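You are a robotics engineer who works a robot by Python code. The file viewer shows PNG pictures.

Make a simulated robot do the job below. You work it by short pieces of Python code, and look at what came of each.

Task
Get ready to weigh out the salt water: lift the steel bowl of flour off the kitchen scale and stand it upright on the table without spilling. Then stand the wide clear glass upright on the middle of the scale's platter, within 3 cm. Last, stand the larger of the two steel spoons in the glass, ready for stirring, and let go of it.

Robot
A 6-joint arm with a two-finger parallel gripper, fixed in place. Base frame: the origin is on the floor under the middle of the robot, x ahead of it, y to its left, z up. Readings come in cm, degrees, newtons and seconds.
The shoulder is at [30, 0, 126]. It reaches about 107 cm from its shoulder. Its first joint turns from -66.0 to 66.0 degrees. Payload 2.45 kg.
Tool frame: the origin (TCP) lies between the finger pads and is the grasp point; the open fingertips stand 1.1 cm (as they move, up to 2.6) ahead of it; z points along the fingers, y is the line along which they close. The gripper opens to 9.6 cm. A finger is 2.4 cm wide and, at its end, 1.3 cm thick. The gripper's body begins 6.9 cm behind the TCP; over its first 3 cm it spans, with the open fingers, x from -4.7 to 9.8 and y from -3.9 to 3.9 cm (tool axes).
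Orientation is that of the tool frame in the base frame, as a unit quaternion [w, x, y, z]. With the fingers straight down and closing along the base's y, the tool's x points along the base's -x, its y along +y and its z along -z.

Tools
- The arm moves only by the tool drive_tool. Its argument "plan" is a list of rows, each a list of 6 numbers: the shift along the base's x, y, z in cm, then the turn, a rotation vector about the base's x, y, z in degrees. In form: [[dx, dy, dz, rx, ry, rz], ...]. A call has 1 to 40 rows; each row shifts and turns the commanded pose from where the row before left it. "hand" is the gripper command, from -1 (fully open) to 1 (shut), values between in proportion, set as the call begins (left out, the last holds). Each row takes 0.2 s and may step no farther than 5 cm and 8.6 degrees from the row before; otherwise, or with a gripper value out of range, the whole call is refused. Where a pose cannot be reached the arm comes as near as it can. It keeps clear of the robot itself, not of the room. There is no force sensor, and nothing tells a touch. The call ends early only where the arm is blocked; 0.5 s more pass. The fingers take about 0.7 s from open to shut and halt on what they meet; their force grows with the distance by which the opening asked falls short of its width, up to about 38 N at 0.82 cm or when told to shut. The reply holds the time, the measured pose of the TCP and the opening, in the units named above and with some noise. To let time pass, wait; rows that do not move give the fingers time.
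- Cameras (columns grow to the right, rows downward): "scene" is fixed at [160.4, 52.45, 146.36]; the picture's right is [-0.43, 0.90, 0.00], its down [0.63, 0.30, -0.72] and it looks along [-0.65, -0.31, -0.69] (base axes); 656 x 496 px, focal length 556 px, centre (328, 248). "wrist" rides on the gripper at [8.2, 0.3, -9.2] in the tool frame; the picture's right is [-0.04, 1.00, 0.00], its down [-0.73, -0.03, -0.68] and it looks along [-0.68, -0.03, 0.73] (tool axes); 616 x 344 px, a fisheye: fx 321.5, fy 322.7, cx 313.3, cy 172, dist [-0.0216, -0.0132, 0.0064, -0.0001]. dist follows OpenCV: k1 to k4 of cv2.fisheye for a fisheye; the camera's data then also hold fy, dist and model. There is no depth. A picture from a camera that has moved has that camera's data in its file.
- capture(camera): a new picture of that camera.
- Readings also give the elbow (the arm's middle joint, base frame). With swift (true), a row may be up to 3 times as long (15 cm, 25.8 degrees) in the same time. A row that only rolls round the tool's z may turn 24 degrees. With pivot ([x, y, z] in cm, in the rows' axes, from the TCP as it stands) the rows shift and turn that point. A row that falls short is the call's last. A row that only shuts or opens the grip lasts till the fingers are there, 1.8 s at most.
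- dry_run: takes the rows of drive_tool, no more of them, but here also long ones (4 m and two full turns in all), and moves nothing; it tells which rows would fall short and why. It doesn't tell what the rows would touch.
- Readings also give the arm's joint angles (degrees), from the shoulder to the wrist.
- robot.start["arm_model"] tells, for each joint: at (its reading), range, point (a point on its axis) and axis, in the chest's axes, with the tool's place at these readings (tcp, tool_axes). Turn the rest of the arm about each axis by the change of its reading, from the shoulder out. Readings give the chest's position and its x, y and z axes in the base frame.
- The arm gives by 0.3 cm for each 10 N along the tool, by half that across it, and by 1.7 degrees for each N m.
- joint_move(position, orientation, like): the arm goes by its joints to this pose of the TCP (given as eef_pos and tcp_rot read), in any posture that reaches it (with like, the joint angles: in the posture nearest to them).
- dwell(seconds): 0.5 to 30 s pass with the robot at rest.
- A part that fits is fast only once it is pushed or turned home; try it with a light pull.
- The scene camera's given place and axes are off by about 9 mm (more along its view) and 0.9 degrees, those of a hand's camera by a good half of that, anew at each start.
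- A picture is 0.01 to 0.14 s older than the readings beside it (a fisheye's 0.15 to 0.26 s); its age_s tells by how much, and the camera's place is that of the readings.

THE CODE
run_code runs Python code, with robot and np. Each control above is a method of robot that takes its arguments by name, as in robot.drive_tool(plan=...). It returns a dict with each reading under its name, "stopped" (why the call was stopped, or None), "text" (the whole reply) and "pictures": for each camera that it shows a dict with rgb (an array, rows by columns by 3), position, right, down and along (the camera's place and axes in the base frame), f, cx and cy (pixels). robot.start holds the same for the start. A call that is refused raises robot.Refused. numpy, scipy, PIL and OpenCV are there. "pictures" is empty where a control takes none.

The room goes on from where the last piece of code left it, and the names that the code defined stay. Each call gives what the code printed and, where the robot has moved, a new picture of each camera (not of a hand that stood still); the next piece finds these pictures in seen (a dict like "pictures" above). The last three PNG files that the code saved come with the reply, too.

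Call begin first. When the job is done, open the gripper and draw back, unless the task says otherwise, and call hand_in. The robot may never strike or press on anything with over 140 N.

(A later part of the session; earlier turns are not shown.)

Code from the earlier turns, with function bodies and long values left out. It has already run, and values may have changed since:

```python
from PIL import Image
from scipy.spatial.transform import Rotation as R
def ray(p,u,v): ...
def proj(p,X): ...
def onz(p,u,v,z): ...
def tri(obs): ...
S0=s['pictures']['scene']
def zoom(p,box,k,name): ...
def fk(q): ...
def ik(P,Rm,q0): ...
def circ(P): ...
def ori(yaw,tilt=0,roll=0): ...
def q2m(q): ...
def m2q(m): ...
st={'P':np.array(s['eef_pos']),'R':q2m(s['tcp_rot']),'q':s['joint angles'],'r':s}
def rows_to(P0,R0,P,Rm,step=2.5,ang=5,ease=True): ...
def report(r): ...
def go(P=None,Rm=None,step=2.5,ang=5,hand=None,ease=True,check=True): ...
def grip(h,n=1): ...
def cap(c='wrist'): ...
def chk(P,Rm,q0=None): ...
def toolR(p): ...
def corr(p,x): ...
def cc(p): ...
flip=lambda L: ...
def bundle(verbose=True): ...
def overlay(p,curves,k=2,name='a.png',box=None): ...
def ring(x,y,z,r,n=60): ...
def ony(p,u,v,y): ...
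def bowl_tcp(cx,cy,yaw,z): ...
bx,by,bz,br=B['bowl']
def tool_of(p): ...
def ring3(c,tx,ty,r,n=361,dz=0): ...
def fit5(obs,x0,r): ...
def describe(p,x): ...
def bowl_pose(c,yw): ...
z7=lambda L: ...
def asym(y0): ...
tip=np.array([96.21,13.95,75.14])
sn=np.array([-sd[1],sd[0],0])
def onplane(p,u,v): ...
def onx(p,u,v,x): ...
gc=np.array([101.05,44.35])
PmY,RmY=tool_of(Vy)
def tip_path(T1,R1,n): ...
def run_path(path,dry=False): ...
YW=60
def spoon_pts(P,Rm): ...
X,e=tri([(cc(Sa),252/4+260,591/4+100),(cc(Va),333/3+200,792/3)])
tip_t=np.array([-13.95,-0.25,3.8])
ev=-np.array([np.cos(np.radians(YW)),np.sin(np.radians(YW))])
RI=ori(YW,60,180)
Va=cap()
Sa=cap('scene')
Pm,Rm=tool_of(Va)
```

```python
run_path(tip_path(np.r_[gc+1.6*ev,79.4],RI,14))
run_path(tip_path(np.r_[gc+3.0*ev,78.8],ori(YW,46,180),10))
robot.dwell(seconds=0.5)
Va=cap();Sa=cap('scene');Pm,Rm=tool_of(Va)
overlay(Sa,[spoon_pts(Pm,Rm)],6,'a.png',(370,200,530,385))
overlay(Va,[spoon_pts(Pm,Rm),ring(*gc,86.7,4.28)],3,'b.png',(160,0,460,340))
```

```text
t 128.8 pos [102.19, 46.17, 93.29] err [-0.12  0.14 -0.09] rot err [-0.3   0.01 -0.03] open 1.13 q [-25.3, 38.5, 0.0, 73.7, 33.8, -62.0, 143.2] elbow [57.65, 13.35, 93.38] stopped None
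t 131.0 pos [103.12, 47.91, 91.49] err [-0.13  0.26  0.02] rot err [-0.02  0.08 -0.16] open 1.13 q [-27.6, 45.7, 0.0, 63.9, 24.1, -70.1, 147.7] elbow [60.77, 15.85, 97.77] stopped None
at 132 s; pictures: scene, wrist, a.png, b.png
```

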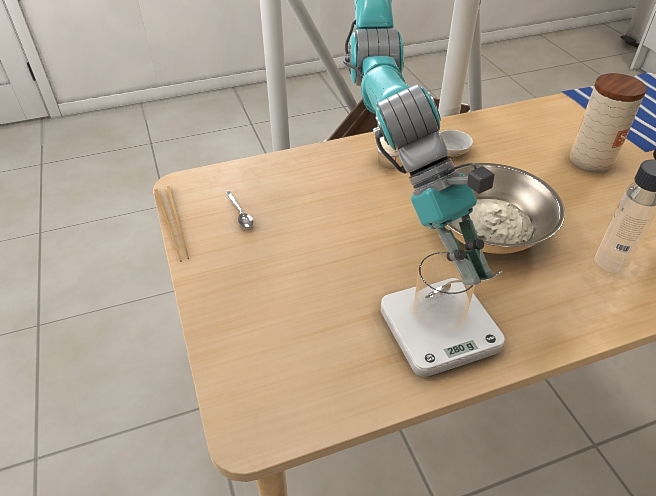

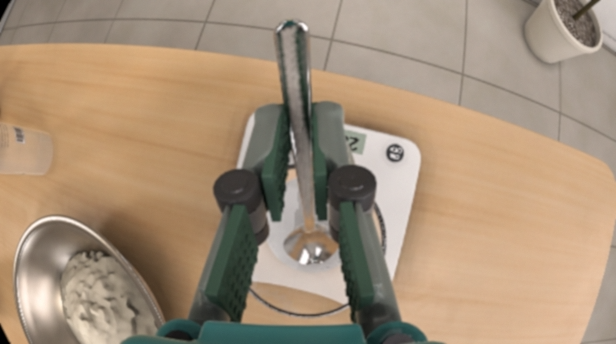

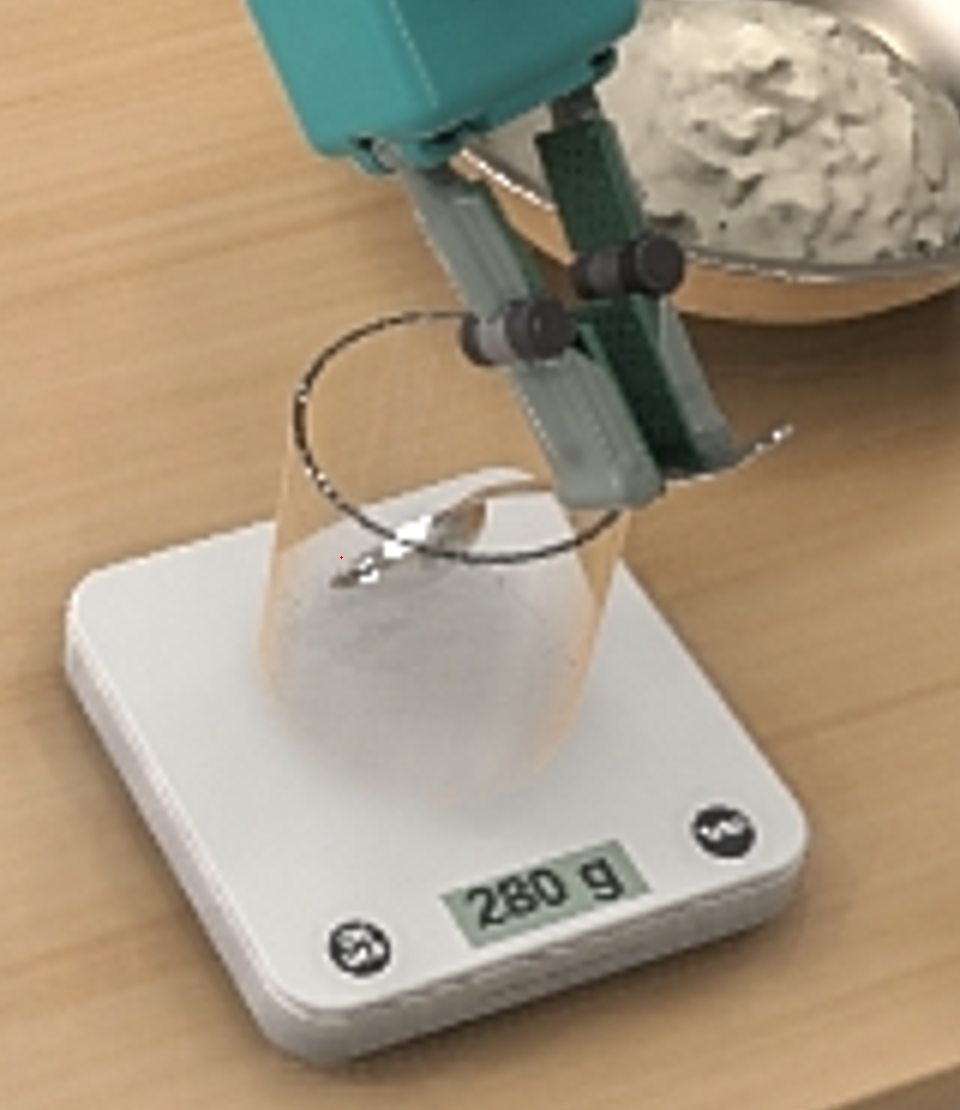

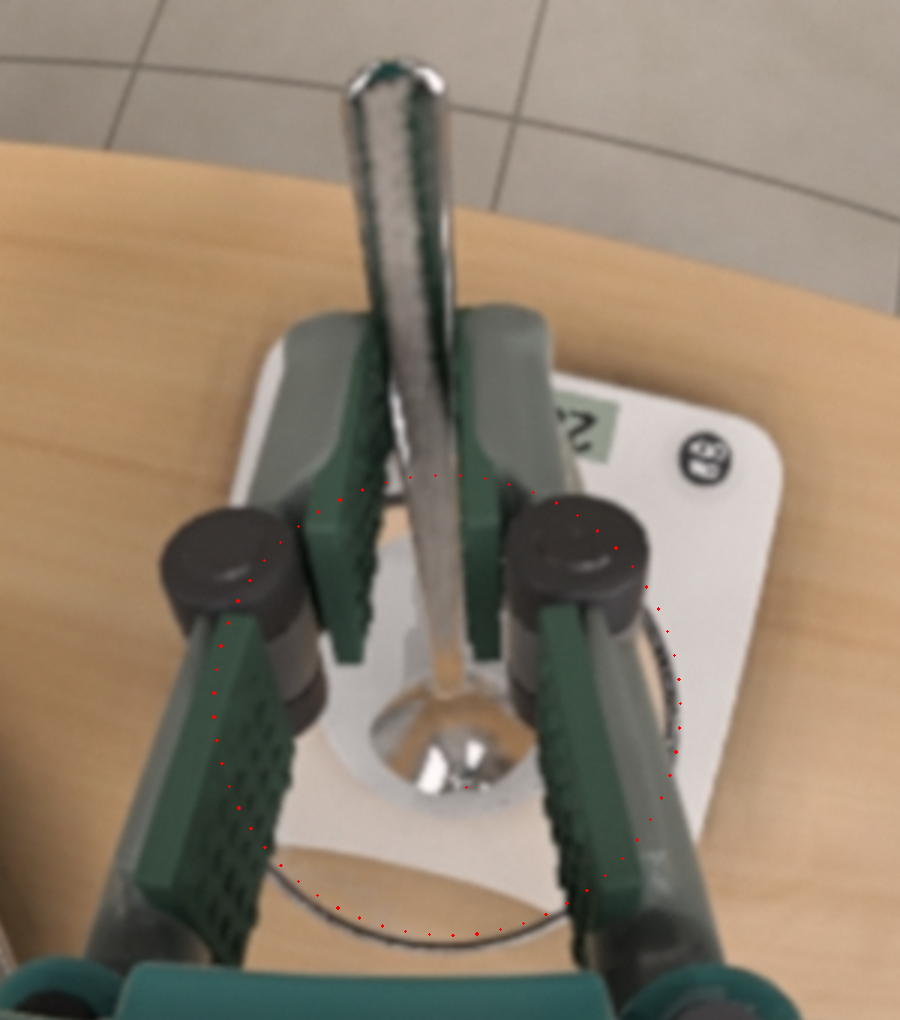

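```python
def disp(): return cap('scene')['rgb'][338:360,442:480].astype(float)
d0=disp();ims=[d0]
def dd(a,b):
    f=lambda x:(x.mean(2)-x.mean())/x.mean(2).std()
    return np.sqrt(np.mean((f(a)-f(b))**2))
for i in range(6):
    go(st['P']-[0,0,0.25]);robot.dwell(seconds=0.5)
    d=disp();ims.append(d);e=dd(d,d0);print('tip z',(st['P']+st['R']@tip_t)[2],'diff',e)
    if e>0.25: break
Image.fromarray(np.hstack(ims).astype(np.uint8)).resize((38*5*len(ims),110),Image.BICUBIC).save('c.png')
Va=cap();Sa=cap('scene');Pm,Rm=tool_of(Va)
overlay(Sa,[spoon_pts(Pm,Rm)],6,'a.png',(370,200,530,385))
overlay(Va,[spoon_pts(Pm,Rm)],3,'b.png',(160,0,460,340))
```

```text
t 132.2 pos [103.2, 47.79, 91.11] err [-0.05  0.14 -0.11] rot err [-0.06  0.05 -0.07] open 1.13 q [-27.6, 45.6, 0.0, 63.5, 24.2, -69.7, 147.4] elbow [60.54, 15.92, 97.78] stopped None
tip z 78.55 diff 0.022953851156184903
t 133.3 pos [103.2, 47.72, 91.05] err [-0.05  0.07  0.08] rot err [-0.06  0.05 -0.07] open 1.13 q [-27.5, 45.5, 0.0, 63.5, 24.3, -69.6, 147.4] elbow [60.5, 16.04, 97.78] stopped None
tip z 78.3 diff 0.024842093482799976
t 134.2 pos [102.93, 47.67, 90.75] err [-0.32  0.02  0.03] rot err [ 0.12  0.04 -0.15] open 1.13 q [-27.6, 45.1, 0.0, 63.9, 24.2, -69.5, 147.4] elbow [60.4, 16.1, 97.25] stopped None
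tip z 78.05 diff 0.032407214815116346
t 135.4 pos [103.11, 47.83, 90.59] err [-0.14  0.18  0.12] rot err [-0.06  0.05 -0.07] open 1.13 q [-27.6, 45.1, 0.0, 63.4, 24.3, -69.2, 147.2] elbow [60.42, 15.67, 97.47] stopped None
tip z 77.8 diff 0.024548618268525998
t 136.3 pos [103.0, 47.79, 90.25] err [-0.25  0.14  0.03] rot err [-0.06  0.05 -0.07] open 1.13 q [-27.6, 45.1, 0.0, 63.1, 24.3, -68.9, 147.1] elbow [60.42, 15.67, 97.47] stopped None
tip z 77.55 diff 0.3670879318876033
at 137 s; pictures: scene, wrist, c.png, a.png, b.png
```

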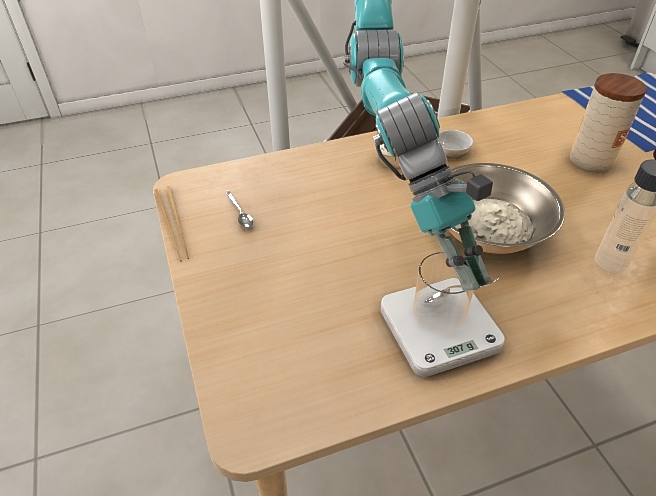

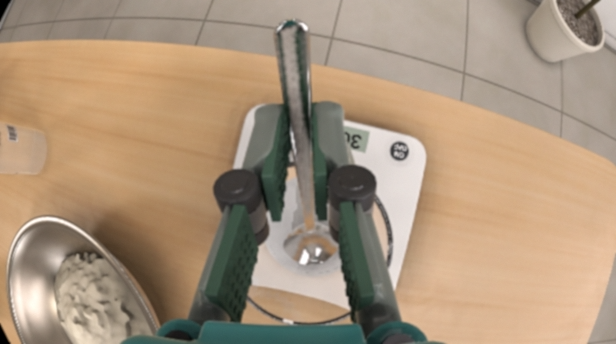

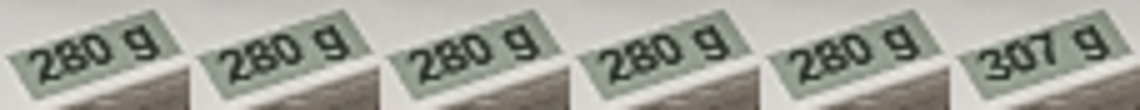

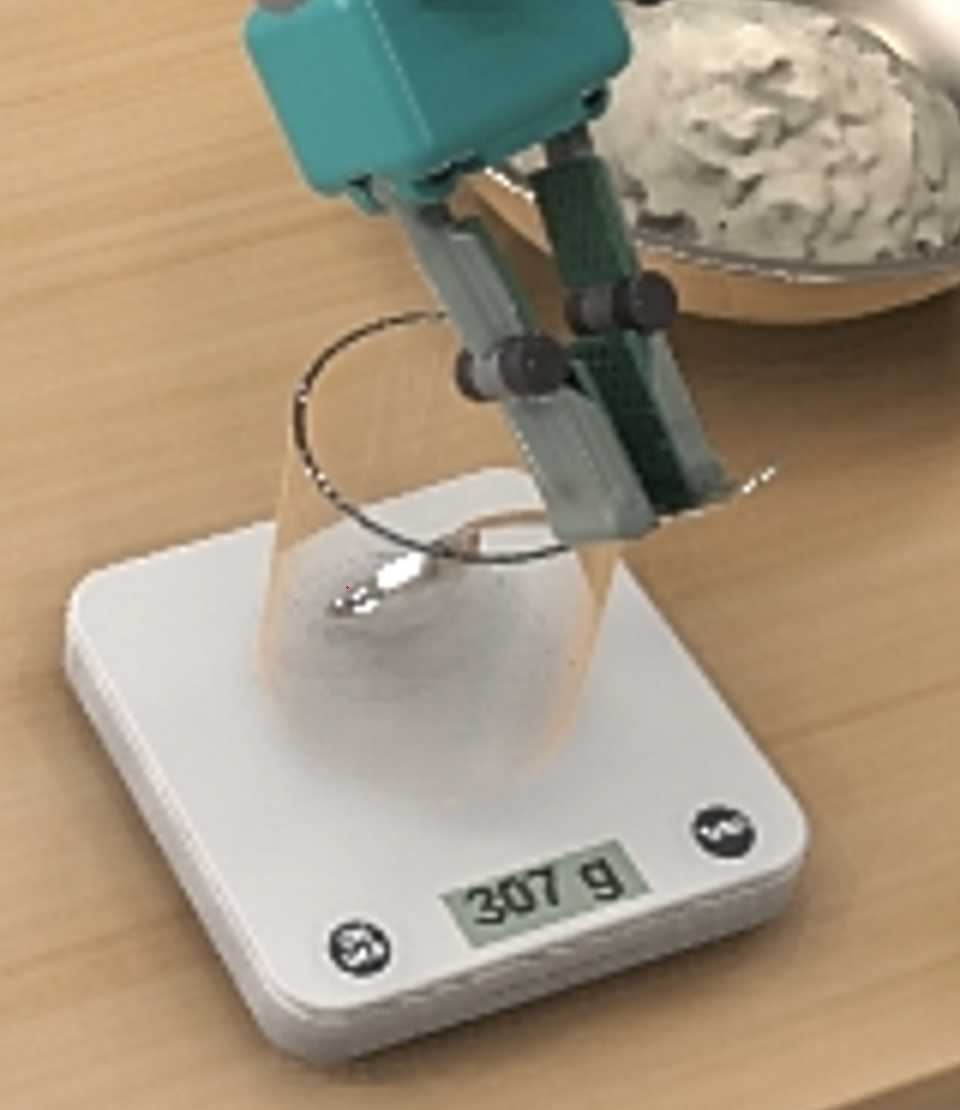

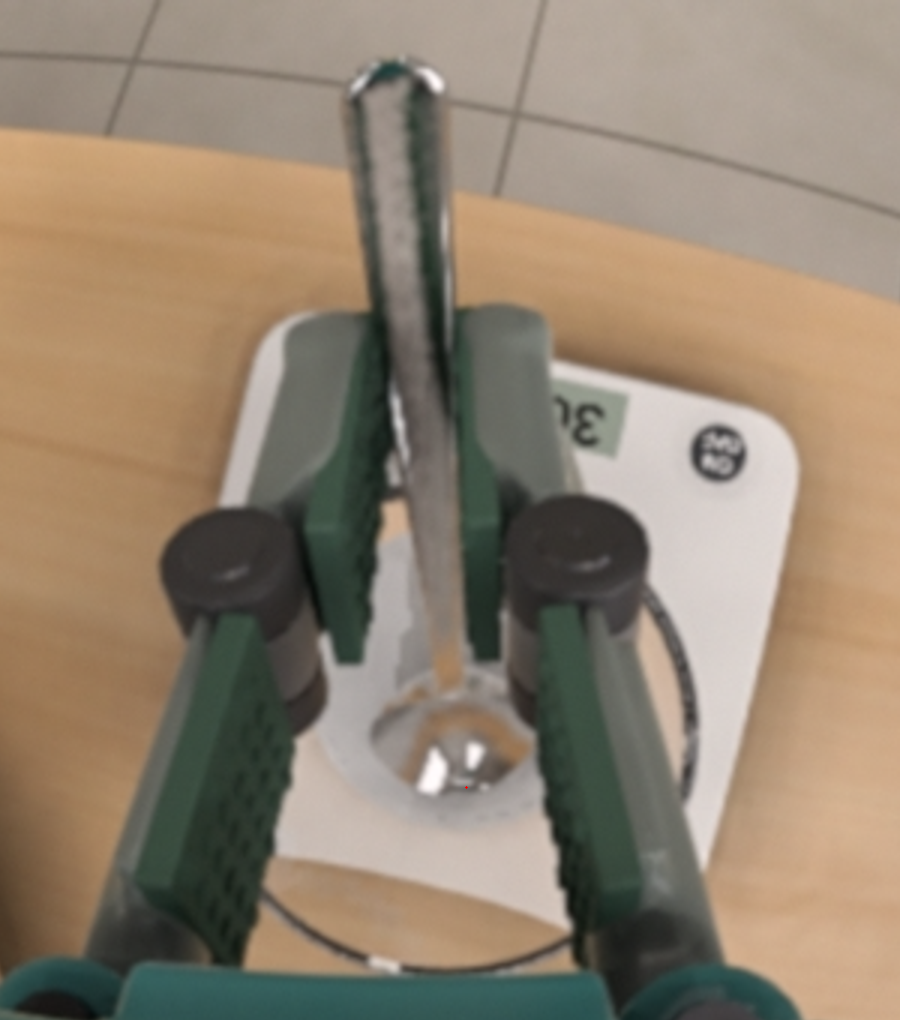

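```python
T=st['P']+st['R']@tip_t
run_path(tip_path(T,ori(YW,44.5,180),3))
robot.dwell(seconds=0.5);ims=[disp()]
grip(0.66,4);robot.dwell(seconds=0.5);ims.append(disp())
grip(0.3,4);robot.dwell(seconds=0.5);ims.append(disp())
Image.fromarray(np.hstack(ims).astype(np.uint8)).resize((38*5*len(ims),110),Image.BICUBIC).save('c.png')
Va=cap();Sa=cap('scene')
zoom(Sa,(370,200,530,385),6,'a.png');zoom(Va,(160,0,460,340),3,'b.png')
```

```text
t 137.6 pos [103.36, 48.11, 90.06] err [-0.05  0.17  0.02] rot err [-0.14 -0.19 -0.21] open 1.13 q [-27.9, 46.1, 0.0, 61.5, 23.2, -69.2, 147.3] elbow [60.86, 16.44, 98.08] stopped None
t 139.2 pos [103.29, 48.06, 90.12] err [-0.12  0.12  0.08] rot err [-0.14 -0.19 -0.21] open 1.61 q [-28.0, 46.3, 0.0, 61.3, 23.2, -69.2, 147.3] elbow [60.82, 16.5, 98.2] stopped None
t 141.1 pos [103.3, 48.08, 90.14] err [-0.11  0.14  0.1 ] rot err [-0.14 -0.07 -0.05] open 3.4 q [-28.0, 46.3, 0.0, 61.2, 23.1, -69.2, 147.3] elbow [60.82, 16.5, 98.2] stopped None
at 142 s; pictures: scene, wrist, c.png, a.png, b.png
```

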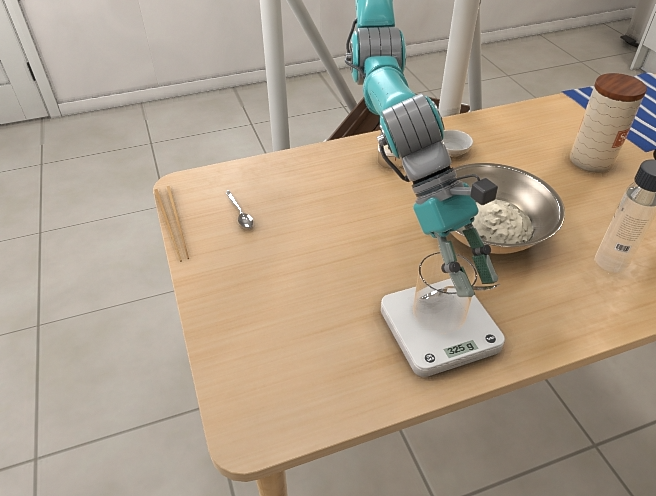

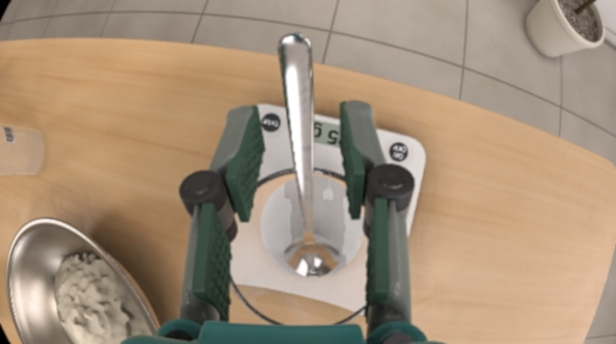

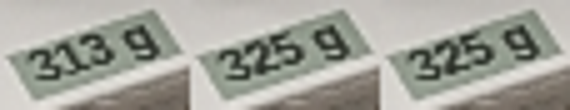

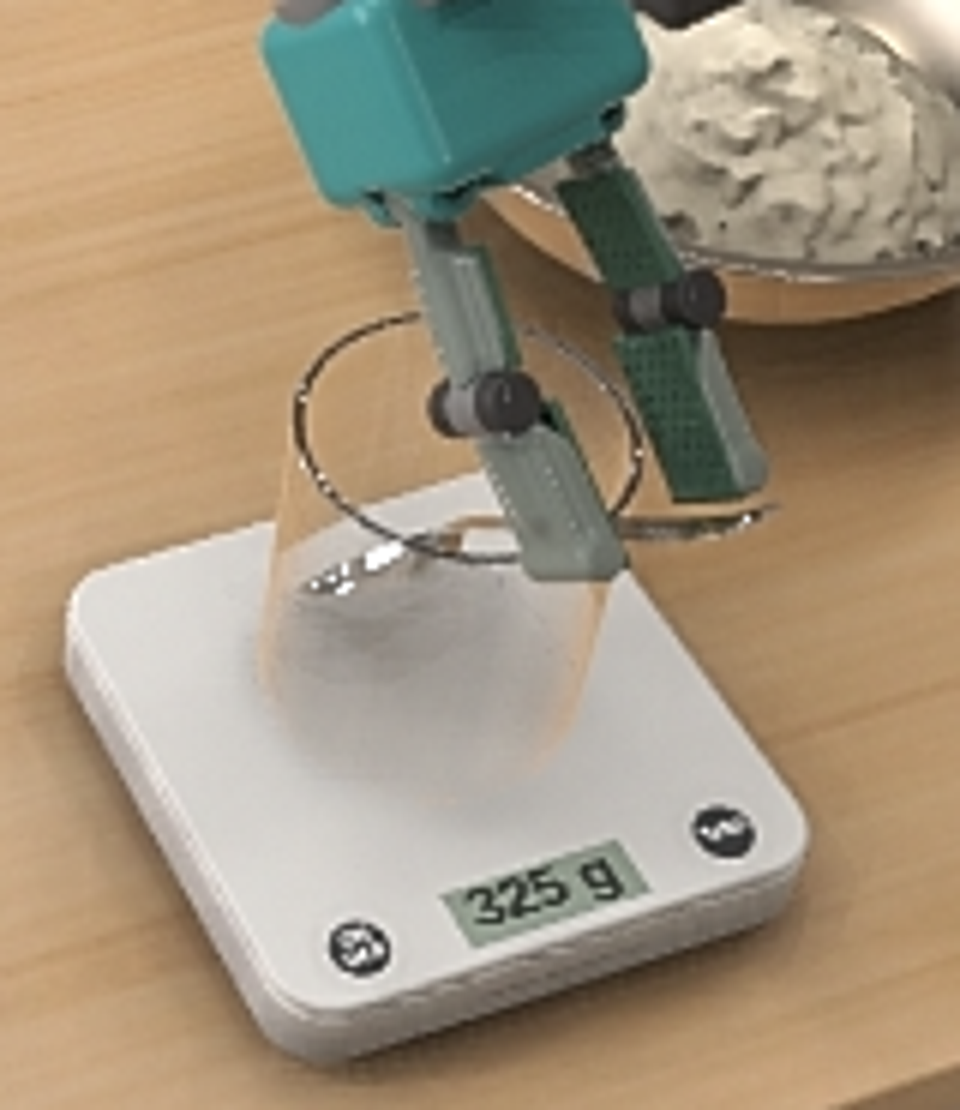

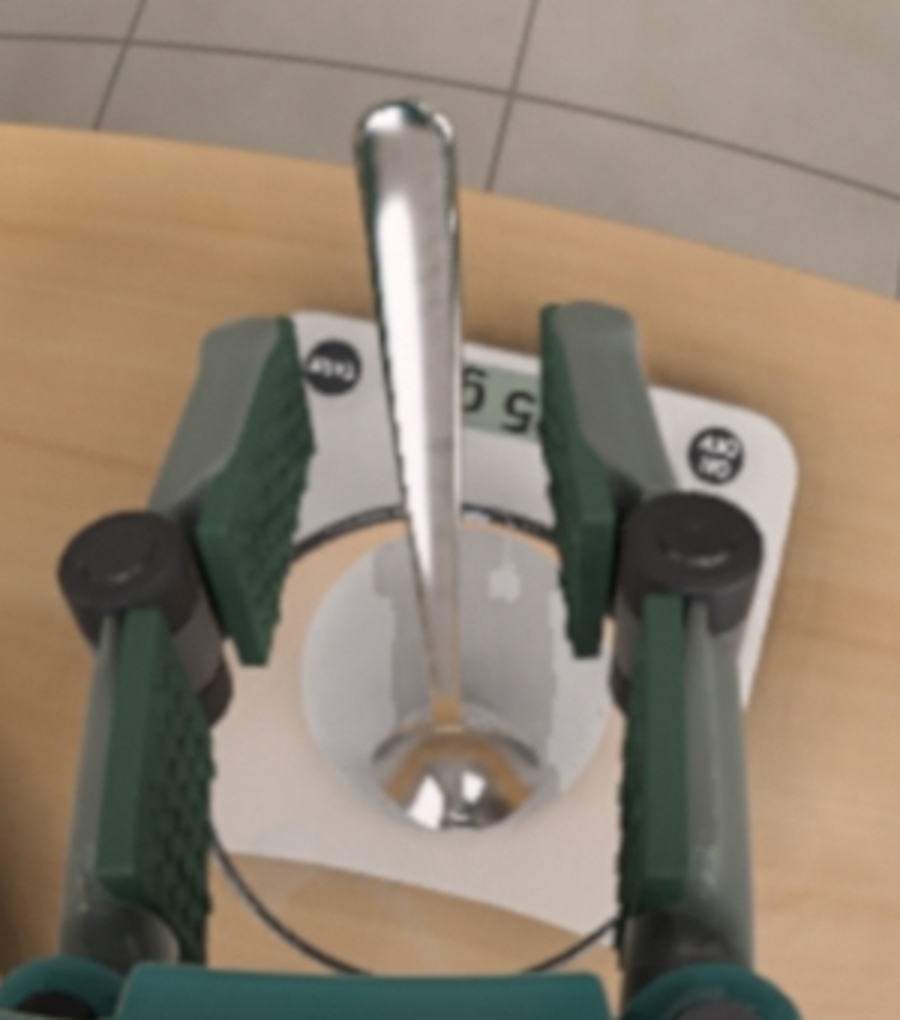

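```python
go(st['P']-7*st['R'][:,2]+[0,0,1],step=1.2)
Vb1=cap()
go([96,24,101],ori(35,42,160),hand=-1,step=2)
robot.dwell(seconds=3)
Sf=cap('scene');Vf2=cap()
zoom(Sf,(360,140,590,390),4,'a.png')
a=S0['rgb'].astype(float);b=Sf['rgb'].astype(float)
b*=a.mean()/b.mean()
Image.fromarray(np.clip((a+b)/2,0,255).astype(np.uint8)).resize((1312,992),Image.BICUBIC).save('b.png')
Image.fromarray(Vf2['rgb']).resize((1232,688),Image.BICUBIC).save('c.png')
gr_=np.array([(298,420),(345,338),(420,315),(600,378),(640,455),(500,558),(380,532)])/6+[370,200]
c,r_,e=circ(np.array([onz(cc(Sf),*uv,86.65) for uv in gr_]));print('glass',c,r_,'from top middle',np.hypot(*(c-[101.86,45.0])),'from first bowl centre',np.hypot(*(c-[bx,by])))
```

```text
t 143.9 pos [100.7, 43.77, 96.02] err [-0.26  0.08 -0.01] rot err [-0.14 -0.07 -0.05] open 3.4 q [-25.8, 43.0, 0.0, 76.6, 23.2, -81.1, 150.3] elbow [60.2, 14.62, 96.09] stopped None
t 147.0 pos [95.87, 24.07, 101.01] err [-0.13  0.07  0.01] rot err [-0.13 -0.16 -0.08] open 9.57 q [-16.4, 31.7, 0.0, 107.8, 12.2, -98.6, 147.8] elbow [55.89, 7.83, 90.12] stopped None
glass [100.95  44.37] 4.244142566847518 from top middle 1.1036141178731138 from first bowl centre 1.443361656216584
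at 150 s; pictures: scene, wrist, a.png, b.png, c.png
```

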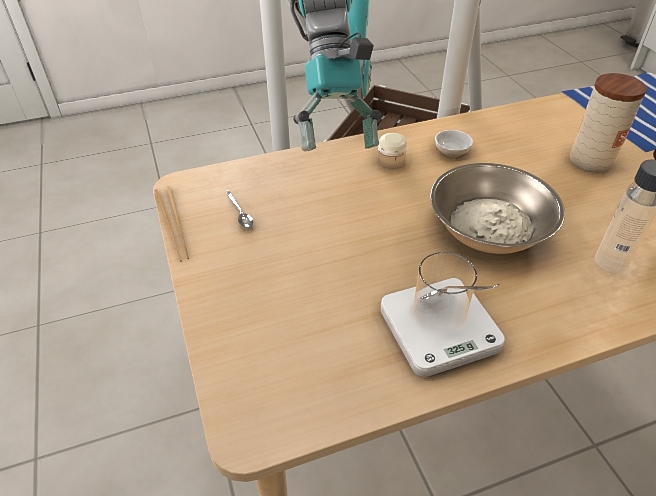

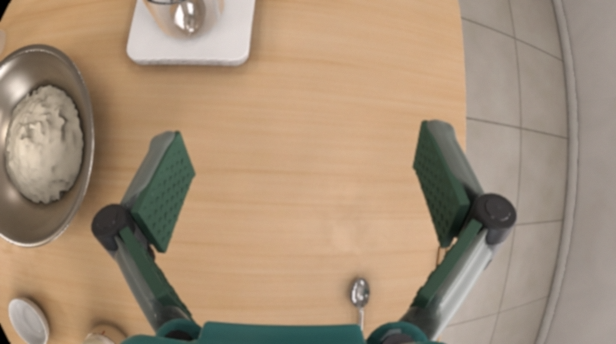

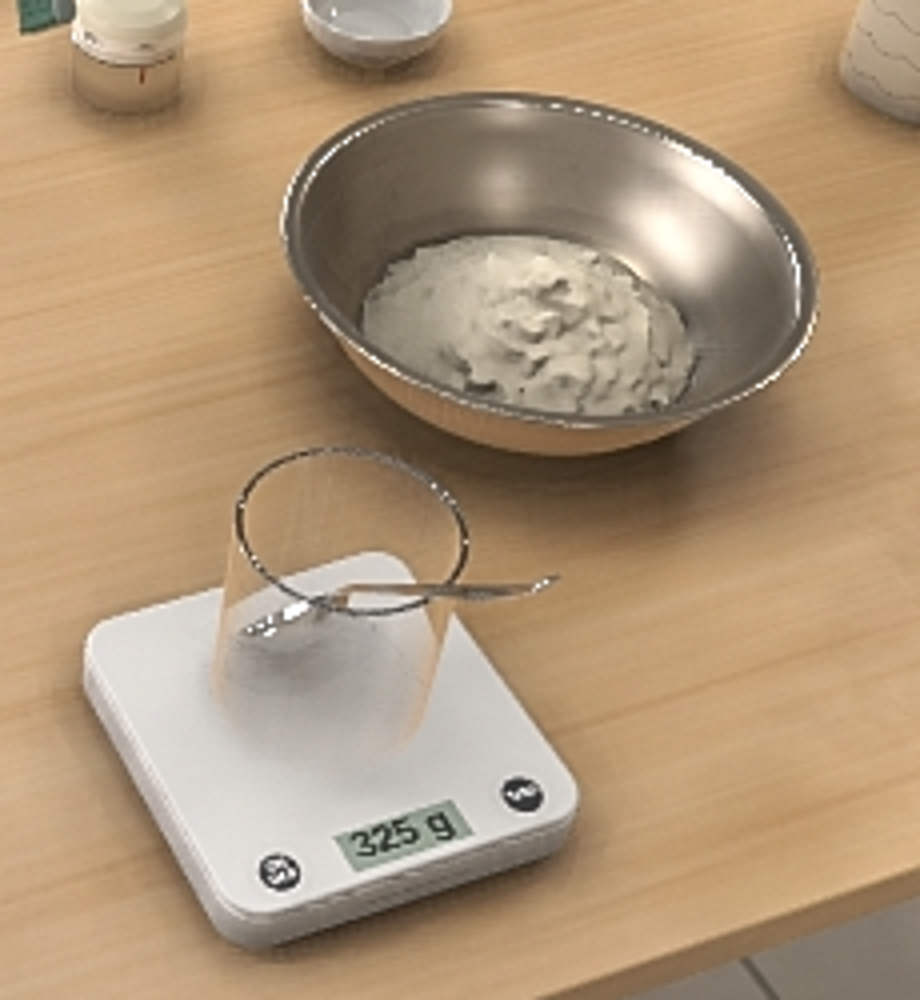

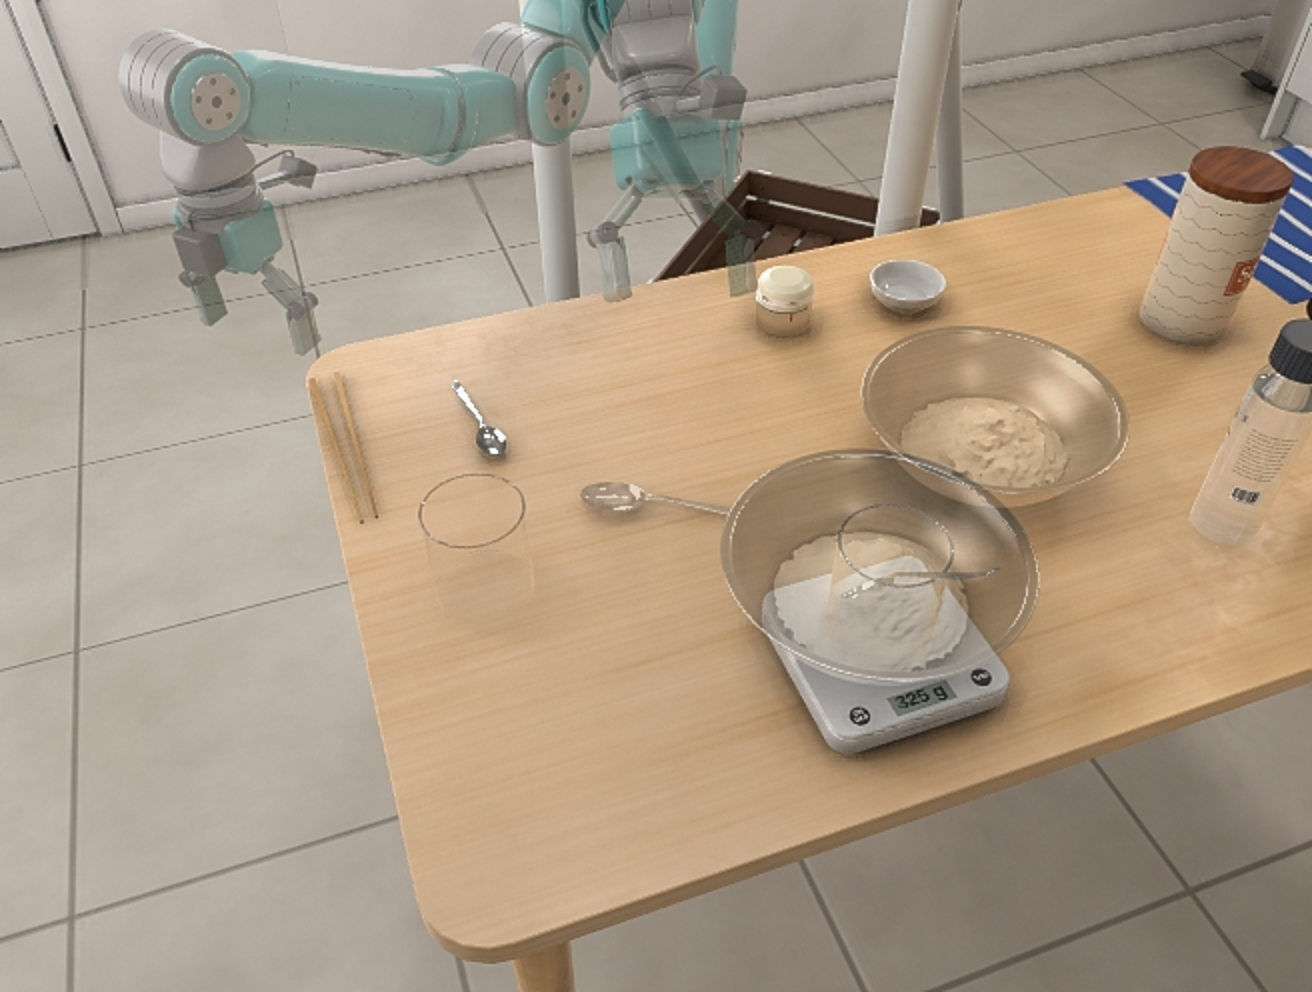

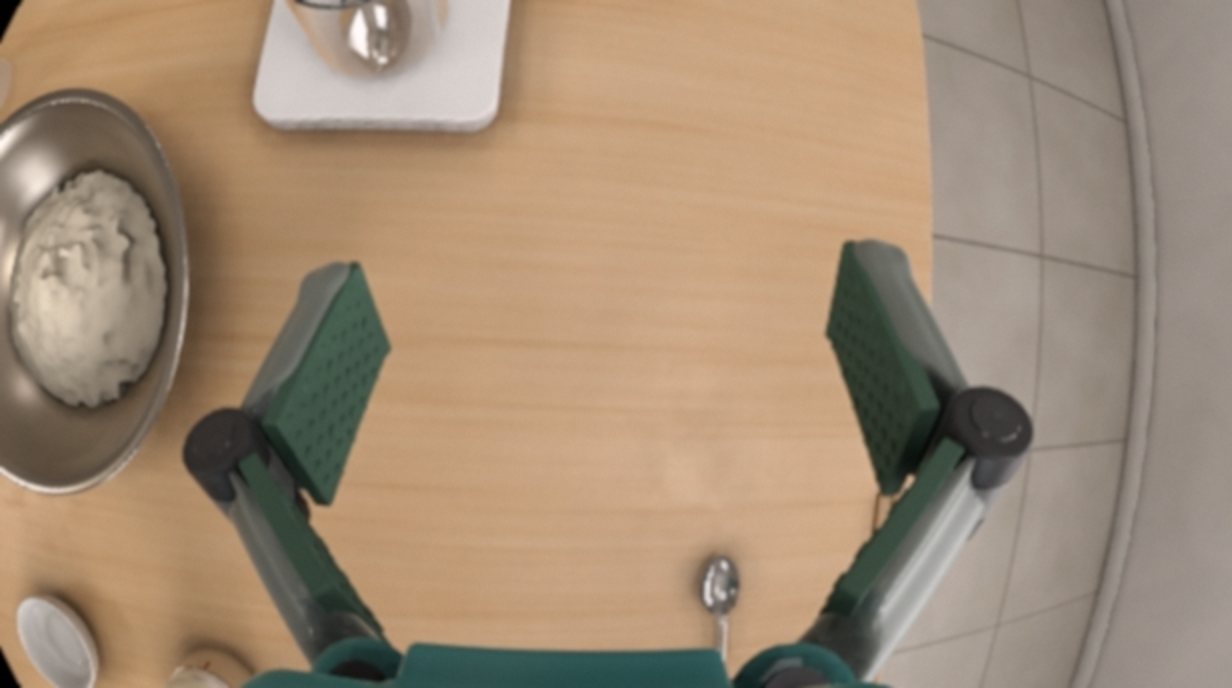

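Request:
hand_in()

```text
Handed in.
```

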